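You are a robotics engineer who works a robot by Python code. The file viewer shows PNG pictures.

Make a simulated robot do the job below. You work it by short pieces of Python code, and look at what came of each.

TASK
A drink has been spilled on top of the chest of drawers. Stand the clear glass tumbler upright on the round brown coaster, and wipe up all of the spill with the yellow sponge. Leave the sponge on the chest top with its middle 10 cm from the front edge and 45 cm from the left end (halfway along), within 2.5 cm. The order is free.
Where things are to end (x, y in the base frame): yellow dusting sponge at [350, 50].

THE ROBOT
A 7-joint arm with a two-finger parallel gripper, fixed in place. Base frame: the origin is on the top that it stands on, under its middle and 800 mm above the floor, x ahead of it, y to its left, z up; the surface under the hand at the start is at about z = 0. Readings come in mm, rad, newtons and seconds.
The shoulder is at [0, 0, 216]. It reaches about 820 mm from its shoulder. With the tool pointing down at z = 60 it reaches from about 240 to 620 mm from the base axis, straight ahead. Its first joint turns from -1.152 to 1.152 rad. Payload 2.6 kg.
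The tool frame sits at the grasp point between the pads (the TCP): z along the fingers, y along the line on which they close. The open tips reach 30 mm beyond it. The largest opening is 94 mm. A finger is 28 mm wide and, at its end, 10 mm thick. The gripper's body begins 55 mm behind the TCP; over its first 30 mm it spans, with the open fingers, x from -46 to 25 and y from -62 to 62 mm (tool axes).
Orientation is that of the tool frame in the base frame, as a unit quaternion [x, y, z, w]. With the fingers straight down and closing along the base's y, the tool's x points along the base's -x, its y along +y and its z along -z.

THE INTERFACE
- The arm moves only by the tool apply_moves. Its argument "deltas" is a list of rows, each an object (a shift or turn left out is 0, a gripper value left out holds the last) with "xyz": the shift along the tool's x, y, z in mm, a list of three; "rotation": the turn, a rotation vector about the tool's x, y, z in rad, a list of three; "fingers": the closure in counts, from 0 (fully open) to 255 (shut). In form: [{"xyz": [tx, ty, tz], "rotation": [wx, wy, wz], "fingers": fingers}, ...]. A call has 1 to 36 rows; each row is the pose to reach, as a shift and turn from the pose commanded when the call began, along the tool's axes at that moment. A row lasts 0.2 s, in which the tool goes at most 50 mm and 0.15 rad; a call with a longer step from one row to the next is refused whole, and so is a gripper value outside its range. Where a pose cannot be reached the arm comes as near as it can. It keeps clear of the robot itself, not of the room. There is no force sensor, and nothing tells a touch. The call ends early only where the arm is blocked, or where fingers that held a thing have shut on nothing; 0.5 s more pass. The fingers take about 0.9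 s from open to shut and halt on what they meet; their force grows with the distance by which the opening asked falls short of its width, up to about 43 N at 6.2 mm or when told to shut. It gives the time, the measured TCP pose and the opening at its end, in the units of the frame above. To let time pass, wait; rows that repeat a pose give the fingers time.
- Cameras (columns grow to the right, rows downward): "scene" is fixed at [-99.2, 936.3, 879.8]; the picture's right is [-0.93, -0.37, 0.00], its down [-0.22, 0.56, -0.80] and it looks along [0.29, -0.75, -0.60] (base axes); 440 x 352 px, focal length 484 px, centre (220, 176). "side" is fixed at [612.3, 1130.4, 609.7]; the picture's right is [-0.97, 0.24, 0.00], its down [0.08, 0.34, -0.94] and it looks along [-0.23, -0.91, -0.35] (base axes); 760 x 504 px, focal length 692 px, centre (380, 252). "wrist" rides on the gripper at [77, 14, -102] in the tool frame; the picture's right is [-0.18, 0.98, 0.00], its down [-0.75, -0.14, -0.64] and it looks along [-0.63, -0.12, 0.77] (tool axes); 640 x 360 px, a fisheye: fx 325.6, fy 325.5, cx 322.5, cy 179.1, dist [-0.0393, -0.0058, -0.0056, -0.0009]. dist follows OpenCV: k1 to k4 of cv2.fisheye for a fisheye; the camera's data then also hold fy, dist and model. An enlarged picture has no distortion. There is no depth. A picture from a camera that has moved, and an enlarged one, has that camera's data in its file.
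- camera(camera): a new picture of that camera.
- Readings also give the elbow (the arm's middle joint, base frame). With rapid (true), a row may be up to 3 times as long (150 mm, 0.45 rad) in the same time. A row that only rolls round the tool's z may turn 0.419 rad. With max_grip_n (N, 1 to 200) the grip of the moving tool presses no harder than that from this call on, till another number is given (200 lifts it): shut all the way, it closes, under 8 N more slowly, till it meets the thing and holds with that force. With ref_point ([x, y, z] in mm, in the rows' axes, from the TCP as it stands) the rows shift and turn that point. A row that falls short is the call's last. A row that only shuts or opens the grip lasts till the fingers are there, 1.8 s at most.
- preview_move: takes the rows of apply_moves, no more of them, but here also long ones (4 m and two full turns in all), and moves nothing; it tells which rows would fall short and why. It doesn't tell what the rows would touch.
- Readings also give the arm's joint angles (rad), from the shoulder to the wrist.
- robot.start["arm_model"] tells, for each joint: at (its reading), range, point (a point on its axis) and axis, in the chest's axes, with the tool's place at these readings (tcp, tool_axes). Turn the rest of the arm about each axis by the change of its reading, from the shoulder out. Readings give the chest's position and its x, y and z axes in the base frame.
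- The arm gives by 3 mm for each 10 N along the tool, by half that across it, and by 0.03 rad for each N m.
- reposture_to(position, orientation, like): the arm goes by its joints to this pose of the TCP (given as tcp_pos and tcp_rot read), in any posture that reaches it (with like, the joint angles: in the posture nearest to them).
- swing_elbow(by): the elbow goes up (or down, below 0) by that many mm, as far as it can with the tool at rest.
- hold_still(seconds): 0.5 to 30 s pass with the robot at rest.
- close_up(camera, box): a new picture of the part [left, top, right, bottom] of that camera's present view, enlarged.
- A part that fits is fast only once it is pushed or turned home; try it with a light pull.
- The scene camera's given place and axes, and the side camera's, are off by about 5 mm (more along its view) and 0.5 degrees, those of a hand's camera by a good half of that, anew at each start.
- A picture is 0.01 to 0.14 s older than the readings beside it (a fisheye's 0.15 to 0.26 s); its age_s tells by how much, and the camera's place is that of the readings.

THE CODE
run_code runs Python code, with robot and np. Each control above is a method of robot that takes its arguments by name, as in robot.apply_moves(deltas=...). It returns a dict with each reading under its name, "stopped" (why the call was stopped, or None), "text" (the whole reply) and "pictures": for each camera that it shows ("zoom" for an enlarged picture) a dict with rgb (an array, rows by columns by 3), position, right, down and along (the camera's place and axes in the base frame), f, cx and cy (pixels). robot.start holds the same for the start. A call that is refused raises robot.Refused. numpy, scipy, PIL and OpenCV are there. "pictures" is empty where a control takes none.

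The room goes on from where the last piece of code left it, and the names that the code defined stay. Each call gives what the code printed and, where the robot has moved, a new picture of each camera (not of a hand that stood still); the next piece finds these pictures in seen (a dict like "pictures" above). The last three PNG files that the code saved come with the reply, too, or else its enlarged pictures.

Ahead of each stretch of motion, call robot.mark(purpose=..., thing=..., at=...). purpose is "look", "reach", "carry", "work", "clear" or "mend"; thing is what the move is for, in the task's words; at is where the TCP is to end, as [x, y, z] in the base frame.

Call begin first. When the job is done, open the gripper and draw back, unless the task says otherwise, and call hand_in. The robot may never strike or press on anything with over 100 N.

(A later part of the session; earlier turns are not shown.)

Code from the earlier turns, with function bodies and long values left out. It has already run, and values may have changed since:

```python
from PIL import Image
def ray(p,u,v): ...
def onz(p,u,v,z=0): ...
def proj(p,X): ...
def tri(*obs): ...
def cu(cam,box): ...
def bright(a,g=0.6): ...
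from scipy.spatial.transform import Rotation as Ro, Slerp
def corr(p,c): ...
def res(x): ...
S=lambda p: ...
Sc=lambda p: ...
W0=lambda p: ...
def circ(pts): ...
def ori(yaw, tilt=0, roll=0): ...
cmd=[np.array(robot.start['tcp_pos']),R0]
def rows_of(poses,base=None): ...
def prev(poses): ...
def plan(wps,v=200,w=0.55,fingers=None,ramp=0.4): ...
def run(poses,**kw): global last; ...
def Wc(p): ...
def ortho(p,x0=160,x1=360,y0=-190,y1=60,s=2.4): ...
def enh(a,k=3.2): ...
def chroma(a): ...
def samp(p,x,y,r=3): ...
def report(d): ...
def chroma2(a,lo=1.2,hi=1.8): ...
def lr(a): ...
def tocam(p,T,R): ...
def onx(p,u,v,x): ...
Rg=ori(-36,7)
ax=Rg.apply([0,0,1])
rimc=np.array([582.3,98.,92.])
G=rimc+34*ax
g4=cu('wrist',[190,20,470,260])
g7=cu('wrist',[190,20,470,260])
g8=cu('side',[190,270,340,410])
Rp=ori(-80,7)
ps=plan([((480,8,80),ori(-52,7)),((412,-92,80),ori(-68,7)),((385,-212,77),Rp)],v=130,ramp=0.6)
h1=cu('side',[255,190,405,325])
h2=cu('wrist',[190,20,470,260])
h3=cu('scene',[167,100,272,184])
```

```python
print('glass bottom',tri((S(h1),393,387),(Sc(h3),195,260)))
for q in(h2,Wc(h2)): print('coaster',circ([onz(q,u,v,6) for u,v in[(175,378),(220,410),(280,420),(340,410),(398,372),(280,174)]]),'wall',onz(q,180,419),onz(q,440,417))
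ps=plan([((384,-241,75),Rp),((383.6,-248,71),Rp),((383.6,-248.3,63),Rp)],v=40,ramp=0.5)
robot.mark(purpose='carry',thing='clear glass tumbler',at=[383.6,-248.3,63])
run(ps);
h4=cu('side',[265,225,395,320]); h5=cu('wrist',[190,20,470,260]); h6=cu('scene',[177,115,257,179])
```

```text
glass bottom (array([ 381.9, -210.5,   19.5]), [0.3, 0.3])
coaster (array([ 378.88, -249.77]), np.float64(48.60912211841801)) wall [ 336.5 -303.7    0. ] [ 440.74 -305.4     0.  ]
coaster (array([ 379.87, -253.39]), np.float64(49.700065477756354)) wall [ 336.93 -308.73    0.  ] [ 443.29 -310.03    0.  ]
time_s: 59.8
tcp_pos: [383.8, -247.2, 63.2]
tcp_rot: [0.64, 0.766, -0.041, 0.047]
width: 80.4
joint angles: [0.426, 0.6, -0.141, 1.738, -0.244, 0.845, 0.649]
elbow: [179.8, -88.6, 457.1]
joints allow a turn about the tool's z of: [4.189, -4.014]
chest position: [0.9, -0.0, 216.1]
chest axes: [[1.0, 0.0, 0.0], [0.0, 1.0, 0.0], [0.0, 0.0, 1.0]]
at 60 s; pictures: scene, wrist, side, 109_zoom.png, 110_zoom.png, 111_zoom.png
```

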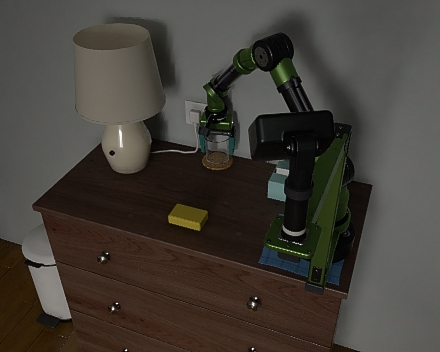

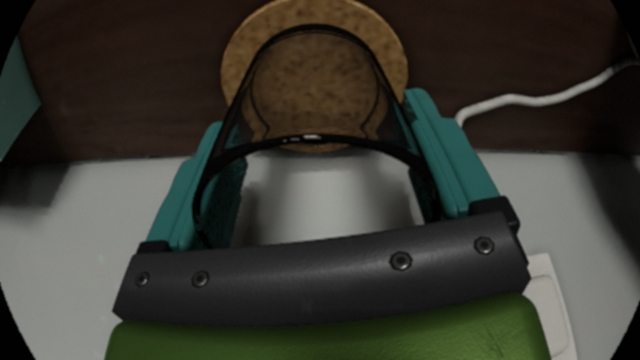

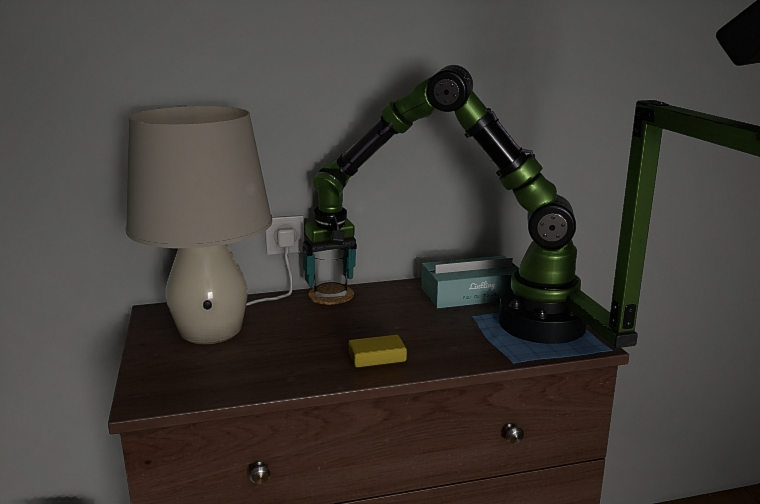

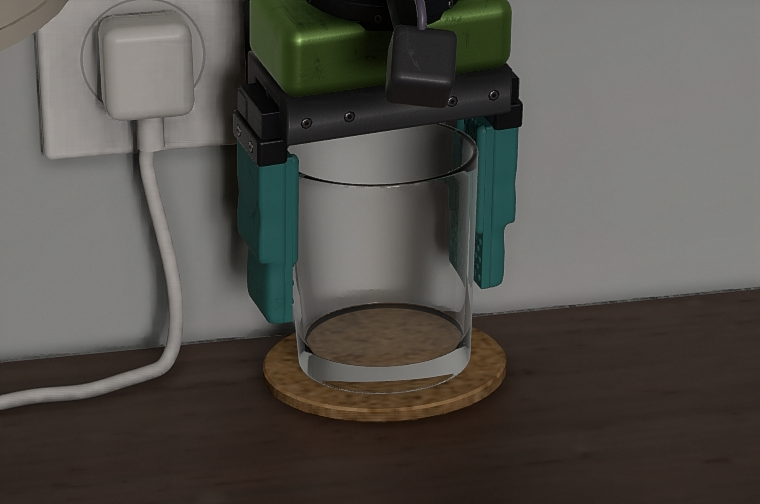

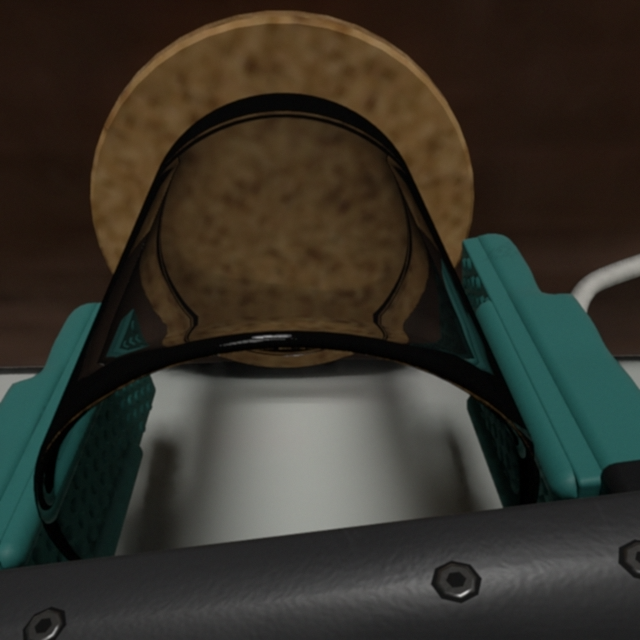

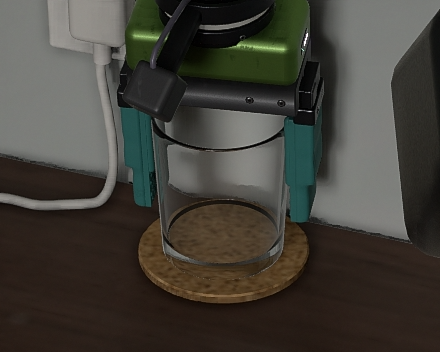

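```python
p0=cmd[0].copy(); ax=Rp.apply([0,0,1]); end=(362,-160,220)
robot.mark(purpose='clear',thing='clear glass tumbler',at=list(end))
ps=[(p0,Rp,0)]+plan([(p0-85*ax,Rp),(end,Rp)],v=120,fingers=0,ramp=0.5)
prev(ps)
run(ps);
f1=cu('side',[265,225,395,320]); f2=cu('side',[330,290,470,383]); f3=cu('scene',[150,125,290,237]); f4=cu('scene',[150,185,226,246])
Image.fromarray(bright(np.hstack([f1['rgb'],f2['rgb']]),0.7)).save('a.png');Image.fromarray(bright(np.hstack([f3['rgb'],f4['rgb']]),0.7)).save('b.png')
o=[ortho(S(f2)),ortho(Sc(f3))]
Image.fromarray(np.vstack([np.hstack([enh(a) for a in o]),np.hstack([chroma2(a,1.2,2.0) for a in o])])).save('c.png')
```

```text
every row is in reach
time_s: 63.0
tcp_pos: [360.4, -160.1, 219.5]
tcp_rot: [0.64, 0.766, -0.04, 0.047]
width: 94.2
joint angles: [0.236, 0.192, -0.143, 1.787, -0.452, 1.299, 0.691]
elbow: [83.2, -22.1, 513.9]
joints allow a turn about the tool's z of: [2.443, -3.84]
chest position: [0.9, -0.0, 216.1]
chest axes: [[1.0, 0.0, 0.0], [0.0, 1.0, 0.0], [0.0, 0.0, 1.0]]
at 63 s; pictures: scene, wrist, side, a.png, b.png, c.png
```

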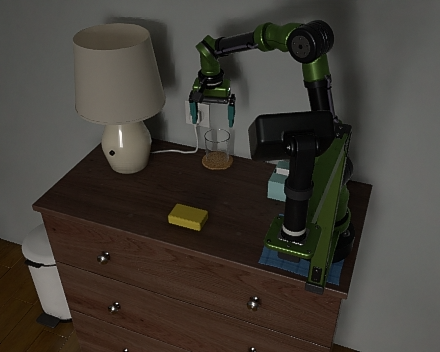

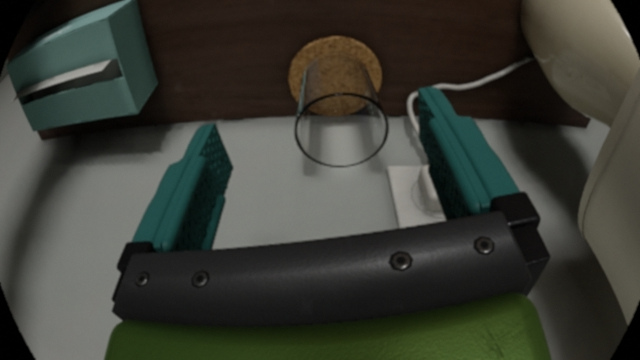

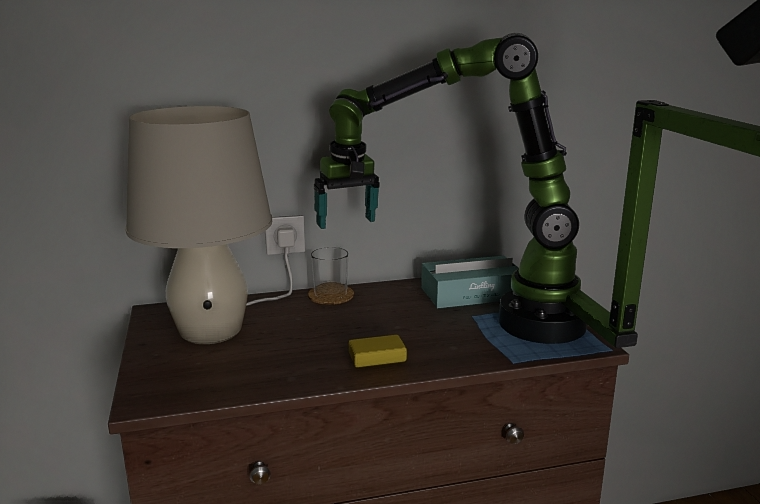

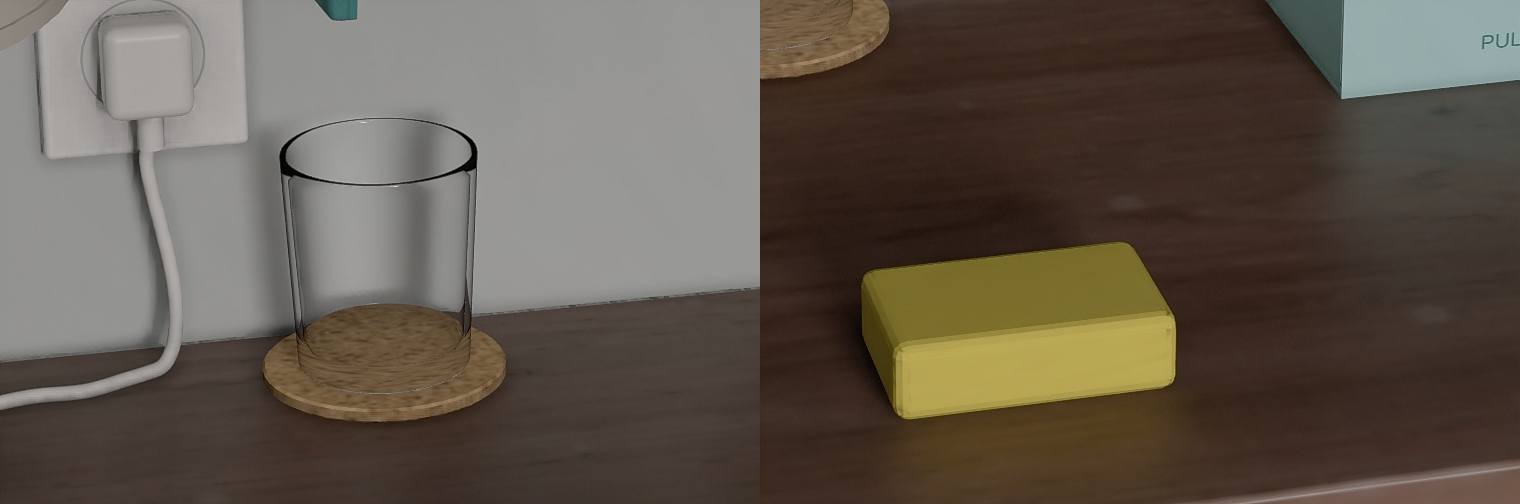

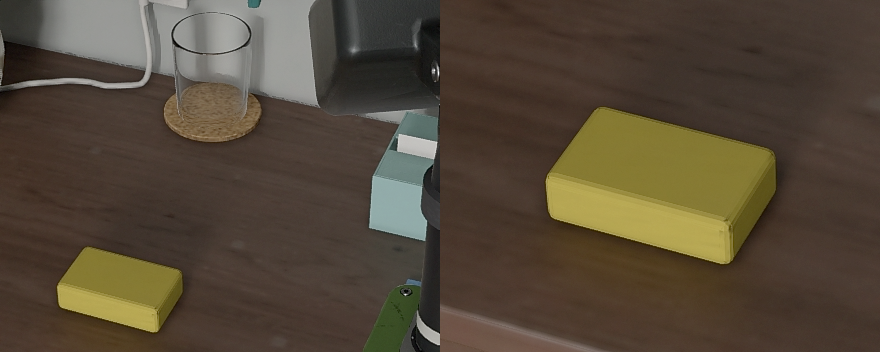

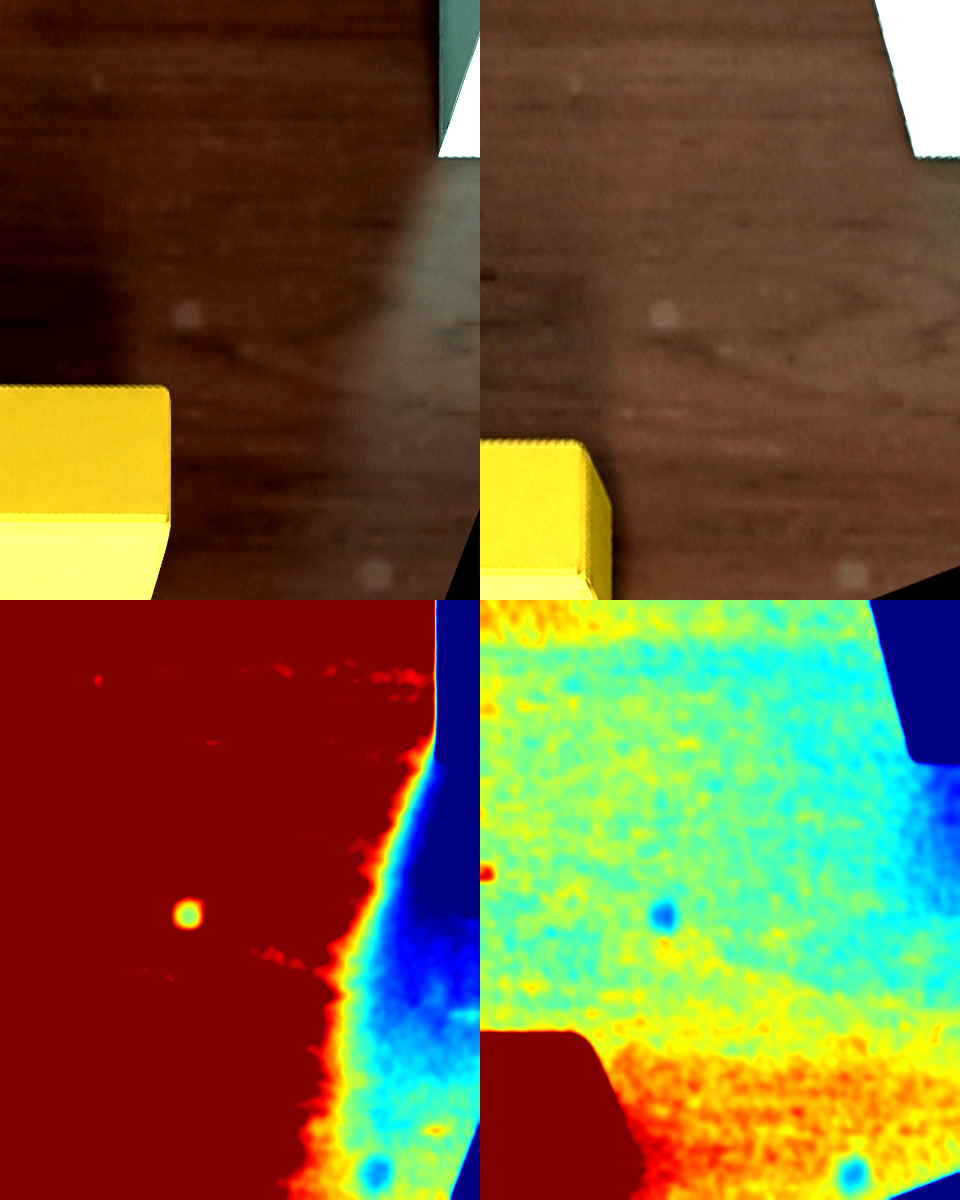

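```python
cs=np.array([tri((S(f2),*a),(Sc(f4),*b))[0] for a,b in[((104,271),(157,106)),((139,348),(107,178)),((415,316),(290,223)),((368,242),(335,151))]]);print(cs,cs.mean(0))
print('rim',tri((S(f1),378,152),(Sc(f3),211,33)),'coaster',tri((S(f1),385,364),(Sc(f3),212,112)))
```

```text
[[395.9  24.7  28.6]
 [395.5  79.8  28.2]
 [303.1  77.9  27.3]
 [303.8  22.9  27. ]] [349.57  51.33  27.77]
rim (array([ 382.1, -243.5,   98.4]), [0.1, 0.1]) coaster (array([ 381.7, -242.5,    5.3]), [0.4, 0.4])
at 63 s; pictures: none, as the robot has not moved
```

Request:
hand_in()

```text
Handed in.
```

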